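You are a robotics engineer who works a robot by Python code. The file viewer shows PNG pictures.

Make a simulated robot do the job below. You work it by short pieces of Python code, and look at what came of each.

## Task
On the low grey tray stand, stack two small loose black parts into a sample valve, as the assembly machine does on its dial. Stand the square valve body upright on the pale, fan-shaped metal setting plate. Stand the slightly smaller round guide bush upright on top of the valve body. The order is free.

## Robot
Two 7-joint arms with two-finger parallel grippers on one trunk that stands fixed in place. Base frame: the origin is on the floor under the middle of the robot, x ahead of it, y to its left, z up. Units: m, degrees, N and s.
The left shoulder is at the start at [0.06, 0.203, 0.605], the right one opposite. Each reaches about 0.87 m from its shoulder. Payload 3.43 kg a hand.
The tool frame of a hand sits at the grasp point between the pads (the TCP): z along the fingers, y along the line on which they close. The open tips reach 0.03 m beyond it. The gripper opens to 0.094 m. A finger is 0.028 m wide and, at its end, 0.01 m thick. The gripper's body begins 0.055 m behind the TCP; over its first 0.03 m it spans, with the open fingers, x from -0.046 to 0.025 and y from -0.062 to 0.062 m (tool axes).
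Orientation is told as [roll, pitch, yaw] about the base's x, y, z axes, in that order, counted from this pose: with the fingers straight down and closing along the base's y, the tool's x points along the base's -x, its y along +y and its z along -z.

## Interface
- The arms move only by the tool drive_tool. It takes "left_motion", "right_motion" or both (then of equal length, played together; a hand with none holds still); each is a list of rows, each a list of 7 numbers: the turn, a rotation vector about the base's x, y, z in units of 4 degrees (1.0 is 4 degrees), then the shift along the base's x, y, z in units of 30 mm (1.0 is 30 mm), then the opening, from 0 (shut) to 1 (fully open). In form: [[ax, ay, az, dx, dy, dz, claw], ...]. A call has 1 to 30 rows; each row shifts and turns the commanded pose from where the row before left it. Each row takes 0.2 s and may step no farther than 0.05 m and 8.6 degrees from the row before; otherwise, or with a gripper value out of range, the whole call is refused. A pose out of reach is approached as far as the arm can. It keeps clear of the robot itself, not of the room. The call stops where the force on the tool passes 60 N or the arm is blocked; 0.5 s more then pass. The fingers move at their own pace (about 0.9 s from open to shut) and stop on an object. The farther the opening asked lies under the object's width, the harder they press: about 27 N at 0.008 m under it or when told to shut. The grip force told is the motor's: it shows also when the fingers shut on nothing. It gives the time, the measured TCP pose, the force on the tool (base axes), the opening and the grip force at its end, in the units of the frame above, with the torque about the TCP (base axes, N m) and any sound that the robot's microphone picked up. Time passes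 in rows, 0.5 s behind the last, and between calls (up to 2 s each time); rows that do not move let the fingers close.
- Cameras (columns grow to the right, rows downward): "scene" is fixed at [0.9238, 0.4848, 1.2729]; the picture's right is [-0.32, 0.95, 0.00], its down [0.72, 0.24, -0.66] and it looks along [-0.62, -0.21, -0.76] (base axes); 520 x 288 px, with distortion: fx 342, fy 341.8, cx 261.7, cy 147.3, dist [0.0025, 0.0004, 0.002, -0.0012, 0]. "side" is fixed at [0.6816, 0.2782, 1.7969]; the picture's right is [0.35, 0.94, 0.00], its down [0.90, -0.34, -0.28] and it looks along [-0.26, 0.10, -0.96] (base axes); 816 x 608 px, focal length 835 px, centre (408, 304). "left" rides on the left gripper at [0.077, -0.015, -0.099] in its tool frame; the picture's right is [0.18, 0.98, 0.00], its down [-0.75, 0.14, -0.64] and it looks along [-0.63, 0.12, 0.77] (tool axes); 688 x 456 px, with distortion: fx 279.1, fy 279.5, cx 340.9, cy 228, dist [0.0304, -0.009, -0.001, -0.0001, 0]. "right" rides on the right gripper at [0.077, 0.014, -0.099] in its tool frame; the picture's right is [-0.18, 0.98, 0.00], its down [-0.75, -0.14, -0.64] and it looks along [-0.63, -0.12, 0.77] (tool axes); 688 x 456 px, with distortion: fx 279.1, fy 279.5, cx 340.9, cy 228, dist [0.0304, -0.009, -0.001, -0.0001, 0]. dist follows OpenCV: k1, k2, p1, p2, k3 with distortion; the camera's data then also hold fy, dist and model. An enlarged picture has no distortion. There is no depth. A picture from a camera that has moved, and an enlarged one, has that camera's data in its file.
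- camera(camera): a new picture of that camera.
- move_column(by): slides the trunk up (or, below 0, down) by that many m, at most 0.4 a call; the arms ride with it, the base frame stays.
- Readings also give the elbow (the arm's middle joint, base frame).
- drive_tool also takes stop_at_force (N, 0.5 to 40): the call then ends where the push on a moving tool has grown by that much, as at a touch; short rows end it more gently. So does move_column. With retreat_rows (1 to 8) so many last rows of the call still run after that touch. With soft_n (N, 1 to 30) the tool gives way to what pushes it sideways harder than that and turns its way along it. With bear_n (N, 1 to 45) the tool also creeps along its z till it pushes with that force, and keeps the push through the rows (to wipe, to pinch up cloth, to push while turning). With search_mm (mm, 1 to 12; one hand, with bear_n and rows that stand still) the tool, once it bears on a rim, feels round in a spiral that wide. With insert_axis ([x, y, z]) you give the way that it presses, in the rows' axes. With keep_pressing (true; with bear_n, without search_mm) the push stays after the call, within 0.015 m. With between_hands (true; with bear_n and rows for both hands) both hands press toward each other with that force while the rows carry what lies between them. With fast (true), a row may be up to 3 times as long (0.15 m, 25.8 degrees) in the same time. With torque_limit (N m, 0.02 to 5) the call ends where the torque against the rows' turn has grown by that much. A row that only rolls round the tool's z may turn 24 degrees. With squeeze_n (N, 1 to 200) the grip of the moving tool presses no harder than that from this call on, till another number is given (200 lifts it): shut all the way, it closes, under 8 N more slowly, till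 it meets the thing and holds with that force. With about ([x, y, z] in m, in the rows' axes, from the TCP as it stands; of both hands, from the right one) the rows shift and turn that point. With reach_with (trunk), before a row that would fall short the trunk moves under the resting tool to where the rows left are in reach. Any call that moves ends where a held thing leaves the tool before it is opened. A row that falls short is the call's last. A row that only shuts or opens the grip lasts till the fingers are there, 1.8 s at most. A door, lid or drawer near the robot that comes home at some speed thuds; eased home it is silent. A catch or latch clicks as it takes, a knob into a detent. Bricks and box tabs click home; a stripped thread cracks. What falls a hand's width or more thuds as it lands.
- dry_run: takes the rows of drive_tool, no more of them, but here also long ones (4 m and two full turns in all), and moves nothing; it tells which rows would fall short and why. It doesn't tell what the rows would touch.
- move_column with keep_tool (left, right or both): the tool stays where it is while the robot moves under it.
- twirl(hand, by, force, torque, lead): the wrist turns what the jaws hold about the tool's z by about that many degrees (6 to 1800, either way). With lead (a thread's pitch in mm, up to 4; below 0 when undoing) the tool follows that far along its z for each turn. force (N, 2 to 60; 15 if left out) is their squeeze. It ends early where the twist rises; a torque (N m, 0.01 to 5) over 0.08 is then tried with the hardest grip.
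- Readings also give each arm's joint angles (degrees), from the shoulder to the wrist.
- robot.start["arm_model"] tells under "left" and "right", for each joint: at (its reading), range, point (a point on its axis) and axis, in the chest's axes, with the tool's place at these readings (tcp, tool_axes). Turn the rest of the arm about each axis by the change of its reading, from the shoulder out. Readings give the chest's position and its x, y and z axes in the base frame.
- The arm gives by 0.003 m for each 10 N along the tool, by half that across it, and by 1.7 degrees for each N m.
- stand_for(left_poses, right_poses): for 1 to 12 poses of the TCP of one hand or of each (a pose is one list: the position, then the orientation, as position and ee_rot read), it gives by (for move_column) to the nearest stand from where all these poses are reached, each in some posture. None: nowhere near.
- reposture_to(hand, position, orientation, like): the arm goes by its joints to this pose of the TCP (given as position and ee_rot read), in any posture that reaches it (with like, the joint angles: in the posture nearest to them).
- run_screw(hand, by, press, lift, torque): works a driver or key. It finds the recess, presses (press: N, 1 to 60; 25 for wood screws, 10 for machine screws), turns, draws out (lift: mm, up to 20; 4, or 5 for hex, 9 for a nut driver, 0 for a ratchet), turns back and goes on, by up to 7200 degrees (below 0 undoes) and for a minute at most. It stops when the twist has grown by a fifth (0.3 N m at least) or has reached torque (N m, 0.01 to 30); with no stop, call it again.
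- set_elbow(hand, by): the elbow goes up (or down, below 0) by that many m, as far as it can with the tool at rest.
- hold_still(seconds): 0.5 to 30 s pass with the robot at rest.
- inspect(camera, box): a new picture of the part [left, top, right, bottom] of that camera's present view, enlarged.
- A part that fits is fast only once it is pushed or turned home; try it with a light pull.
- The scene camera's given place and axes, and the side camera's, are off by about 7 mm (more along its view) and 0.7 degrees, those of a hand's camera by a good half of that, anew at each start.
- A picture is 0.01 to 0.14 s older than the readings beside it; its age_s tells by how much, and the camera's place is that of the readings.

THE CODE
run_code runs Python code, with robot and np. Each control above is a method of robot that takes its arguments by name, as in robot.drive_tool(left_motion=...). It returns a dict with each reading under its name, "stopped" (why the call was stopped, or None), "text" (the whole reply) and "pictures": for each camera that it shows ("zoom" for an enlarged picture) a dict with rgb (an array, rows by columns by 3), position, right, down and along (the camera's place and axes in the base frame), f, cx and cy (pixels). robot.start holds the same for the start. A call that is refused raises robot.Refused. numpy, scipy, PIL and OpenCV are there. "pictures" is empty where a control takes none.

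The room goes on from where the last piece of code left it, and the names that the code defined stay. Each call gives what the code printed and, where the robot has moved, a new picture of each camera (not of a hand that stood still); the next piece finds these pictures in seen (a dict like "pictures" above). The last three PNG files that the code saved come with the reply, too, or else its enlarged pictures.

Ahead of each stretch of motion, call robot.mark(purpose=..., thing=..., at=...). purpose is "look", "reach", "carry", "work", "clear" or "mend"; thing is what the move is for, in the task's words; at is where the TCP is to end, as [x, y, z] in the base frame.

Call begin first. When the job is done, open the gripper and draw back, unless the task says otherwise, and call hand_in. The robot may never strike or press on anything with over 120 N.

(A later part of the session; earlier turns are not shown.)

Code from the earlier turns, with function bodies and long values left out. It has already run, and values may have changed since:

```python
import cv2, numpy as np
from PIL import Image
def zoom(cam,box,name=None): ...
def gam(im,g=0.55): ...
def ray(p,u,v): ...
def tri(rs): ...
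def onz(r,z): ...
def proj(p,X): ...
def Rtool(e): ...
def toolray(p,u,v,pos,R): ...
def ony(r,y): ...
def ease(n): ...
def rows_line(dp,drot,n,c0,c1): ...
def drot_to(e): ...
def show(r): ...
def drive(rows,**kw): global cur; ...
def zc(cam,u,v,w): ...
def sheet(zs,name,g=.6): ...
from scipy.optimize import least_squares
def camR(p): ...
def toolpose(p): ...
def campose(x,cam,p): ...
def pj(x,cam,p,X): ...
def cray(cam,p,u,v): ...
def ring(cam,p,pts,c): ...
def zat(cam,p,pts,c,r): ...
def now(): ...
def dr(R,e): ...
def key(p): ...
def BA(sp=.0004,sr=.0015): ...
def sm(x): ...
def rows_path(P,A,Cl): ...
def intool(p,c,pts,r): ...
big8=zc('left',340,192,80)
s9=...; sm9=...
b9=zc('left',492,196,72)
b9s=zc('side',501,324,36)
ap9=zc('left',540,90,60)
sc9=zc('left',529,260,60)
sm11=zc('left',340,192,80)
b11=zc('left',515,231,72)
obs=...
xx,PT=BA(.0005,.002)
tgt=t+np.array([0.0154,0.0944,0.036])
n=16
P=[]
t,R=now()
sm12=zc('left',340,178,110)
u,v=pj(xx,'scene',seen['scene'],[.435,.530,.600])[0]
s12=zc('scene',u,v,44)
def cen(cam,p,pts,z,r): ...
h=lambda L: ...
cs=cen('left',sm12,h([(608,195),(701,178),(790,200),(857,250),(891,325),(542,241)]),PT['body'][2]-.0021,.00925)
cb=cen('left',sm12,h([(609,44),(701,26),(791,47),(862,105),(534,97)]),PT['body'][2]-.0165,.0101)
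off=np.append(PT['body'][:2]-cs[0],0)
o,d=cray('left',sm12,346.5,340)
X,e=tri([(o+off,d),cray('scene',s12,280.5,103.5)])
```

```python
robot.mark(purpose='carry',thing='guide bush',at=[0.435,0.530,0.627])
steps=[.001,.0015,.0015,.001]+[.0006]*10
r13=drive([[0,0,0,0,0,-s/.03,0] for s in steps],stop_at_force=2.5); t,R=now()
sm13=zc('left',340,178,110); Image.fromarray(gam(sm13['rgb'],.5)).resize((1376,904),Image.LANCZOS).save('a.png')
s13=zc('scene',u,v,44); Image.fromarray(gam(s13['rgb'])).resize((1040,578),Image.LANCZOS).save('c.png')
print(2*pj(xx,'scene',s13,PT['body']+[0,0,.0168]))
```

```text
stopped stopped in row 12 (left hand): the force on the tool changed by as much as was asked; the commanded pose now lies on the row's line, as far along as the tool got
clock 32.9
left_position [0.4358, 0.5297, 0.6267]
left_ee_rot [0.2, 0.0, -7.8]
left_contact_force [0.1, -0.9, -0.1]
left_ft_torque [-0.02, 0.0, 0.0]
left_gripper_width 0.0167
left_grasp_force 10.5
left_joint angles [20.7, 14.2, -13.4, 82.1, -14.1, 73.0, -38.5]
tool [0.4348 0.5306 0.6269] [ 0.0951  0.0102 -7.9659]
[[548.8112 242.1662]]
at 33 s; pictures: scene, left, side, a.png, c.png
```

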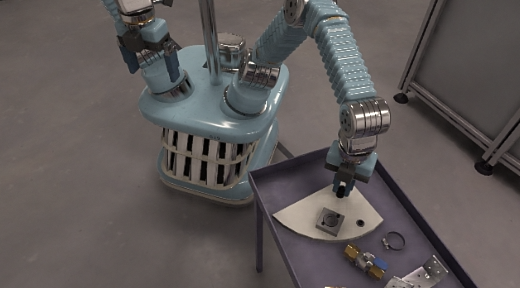

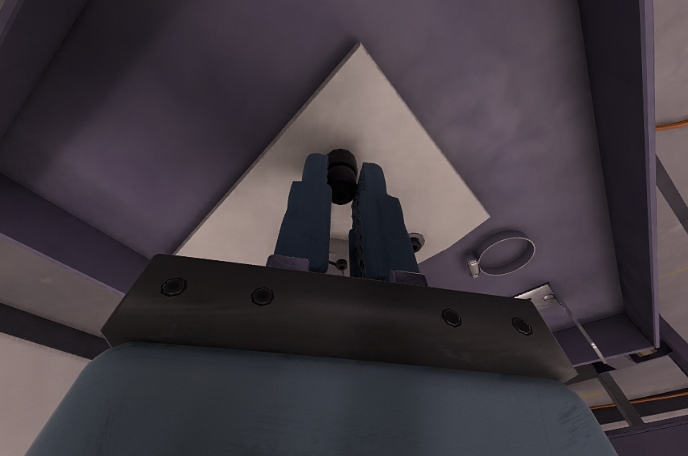

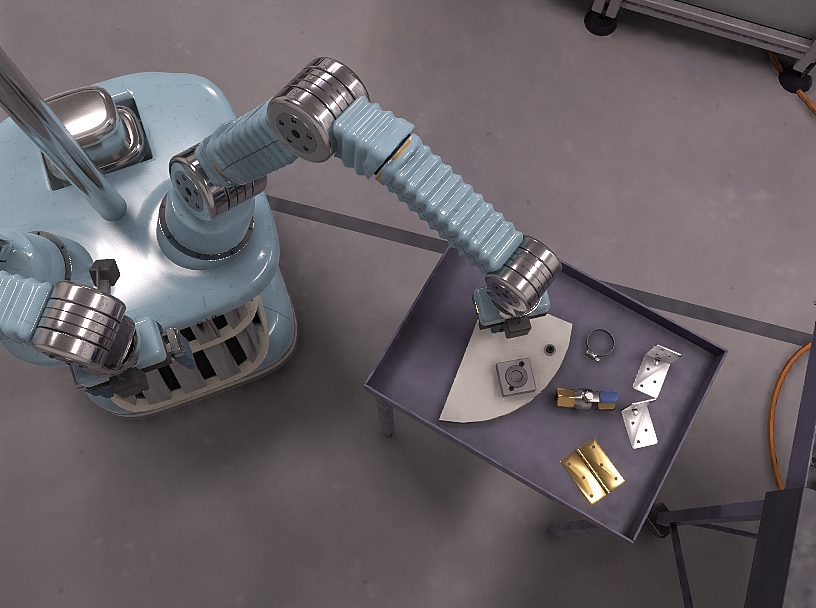

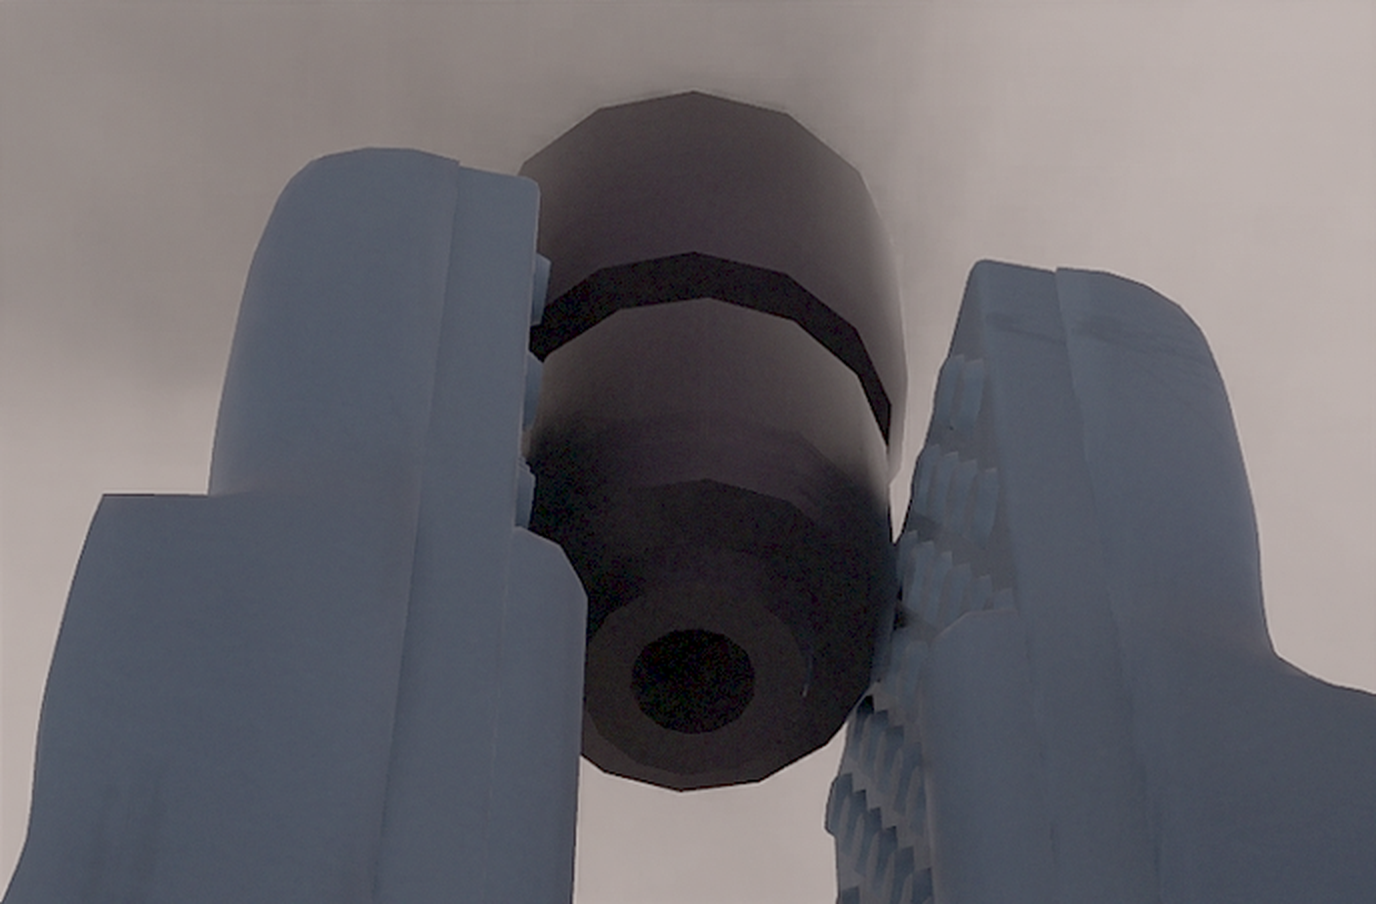

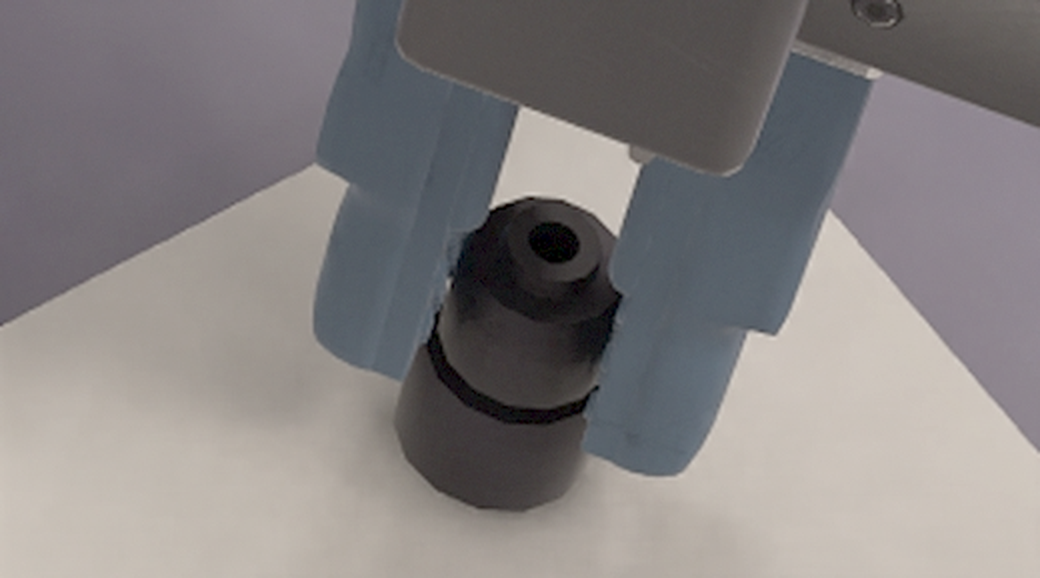

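```python
tgt=np.array([0.385,0.49,0.76])
robot.mark(purpose='clear',thing='guide bush',at=tgt.tolist())
r14=drive([[0,0,0,0,0,0,.45]])
if r14['left_gripper_width']>0.03:
    n=12;P=[];Cl=[]
    for i in range(n+1):
        s=sm((i-5)/7); p=t+(tgt-t)*s; p[2]=t[2]+(tgt[2]-t[2])*sm(i/12); P.append(p); Cl.append(.45+.55*float(sm(i/8)))
    r15=drive(rows_path(P,np.zeros((n+1,3)),Cl))
    pc=robot.camera(camera='left')['pictures']['left']
    ul,vl=pj(xx,'left',pc,PT['body'])[0]; fl=zc('left',ul,vl,70); Image.fromarray(gam(fl['rgb'])).save('a.png')
    fs=zc('side',502,322,36); Image.fromarray(gam(fs['rgb'])).save('b.png')
    fc=zc('scene',u,v,44); Image.fromarray(gam(fc['rgb'])).resize((1040,578),Image.LANCZOS).save('c.png')
    print(pj(xx,'side',fs,PT['body']+[0,0,.0168]),2*pj(xx,'scene',fc,PT['body']+[0,0,.0168]))
```

```text
stopped None
clock 33.4
left_position [0.4356, 0.5288, 0.6271]
left_ee_rot [0.1, 0.0, -7.8]
left_contact_force [-0.3, 0.2, -1.1]
left_ft_torque [0.0, -0.01, -0.01]
left_gripper_width 0.0423
left_grasp_force 0.0
left_joint angles [20.7, 14.2, -13.4, 82.1, -14.1, 73.1, -38.5]
stopped None
clock 36.2
left_position [0.3854, 0.4882, 0.7601]
left_ee_rot [-0.2, 0.2, -8.0]
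left_contact_force [0.0, -0.2, 0.0]
left_ft_torque [-0.02, -0.01, 0.0]
left_gripper_width 0.094
left_grasp_force 0.0
left_joint angles [14.1, 2.5, -10.4, 76.4, -17.7, 92.5, -34.5]
[[420.5888 287.4529]] [[548.8112 242.1662]]
at 36 s; pictures: scene, left, side, a.png, b.png, c.png
```

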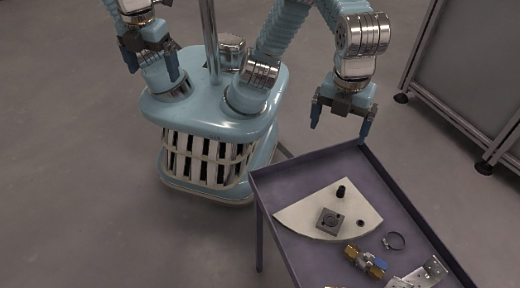

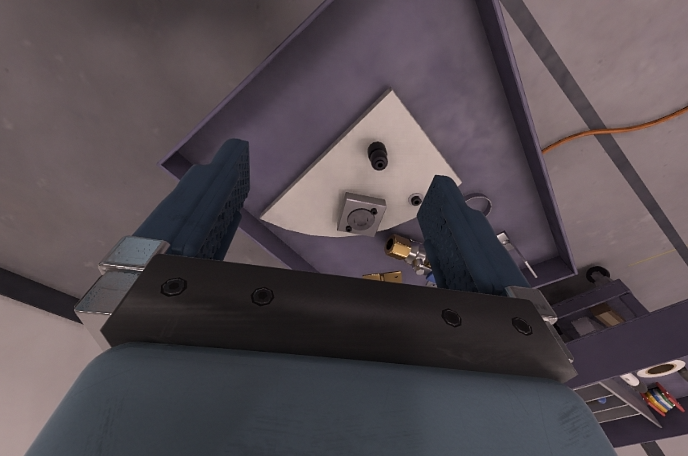

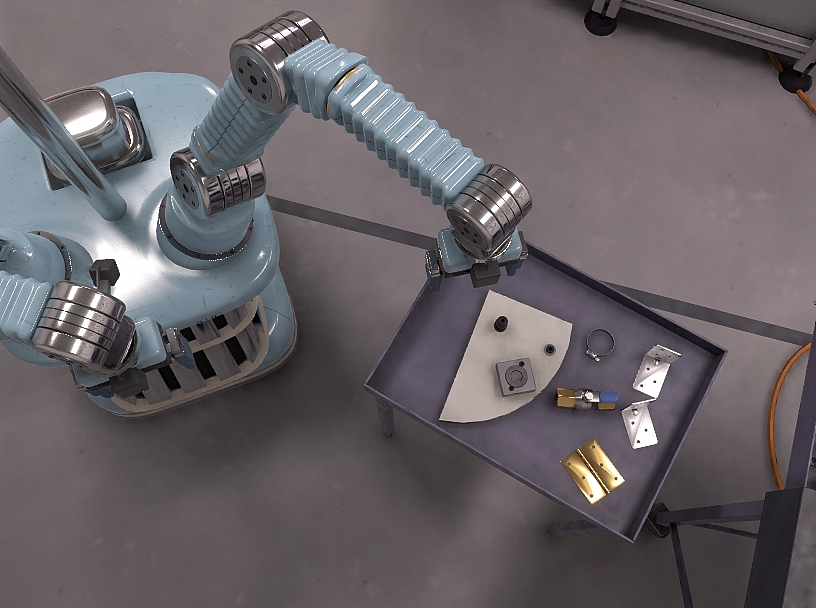

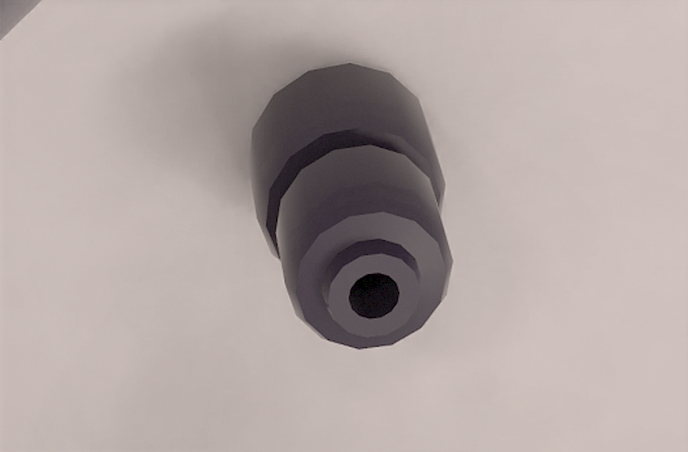

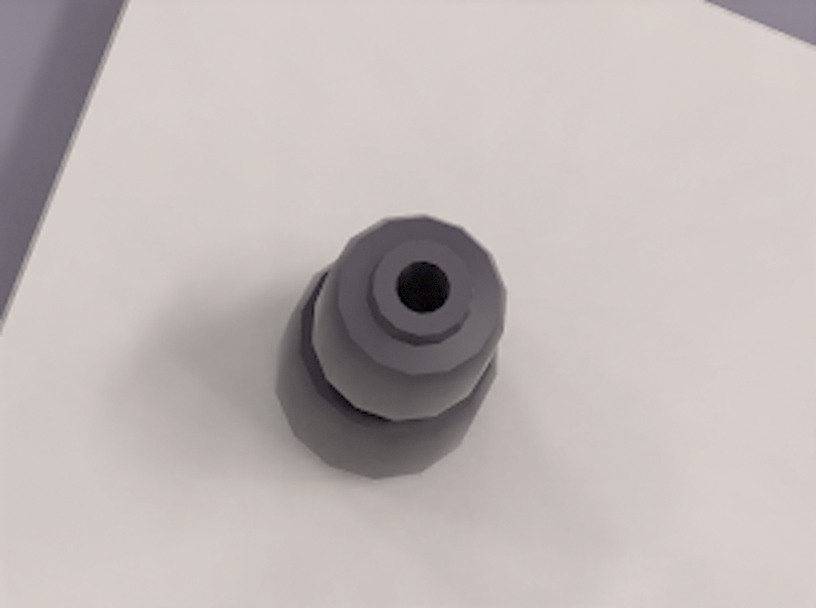

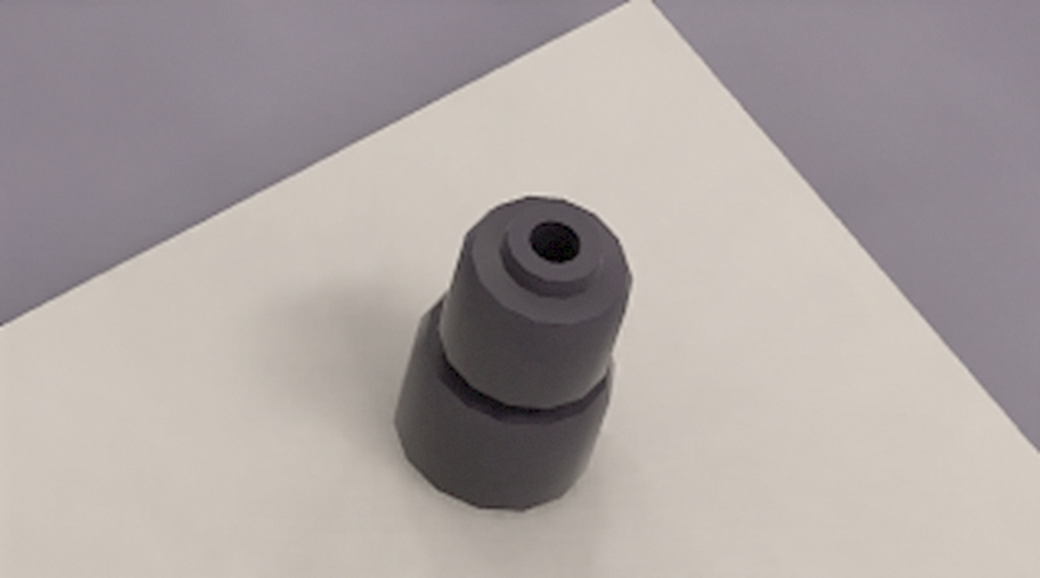

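Request:
hand_in()

```text
Handed in.
```

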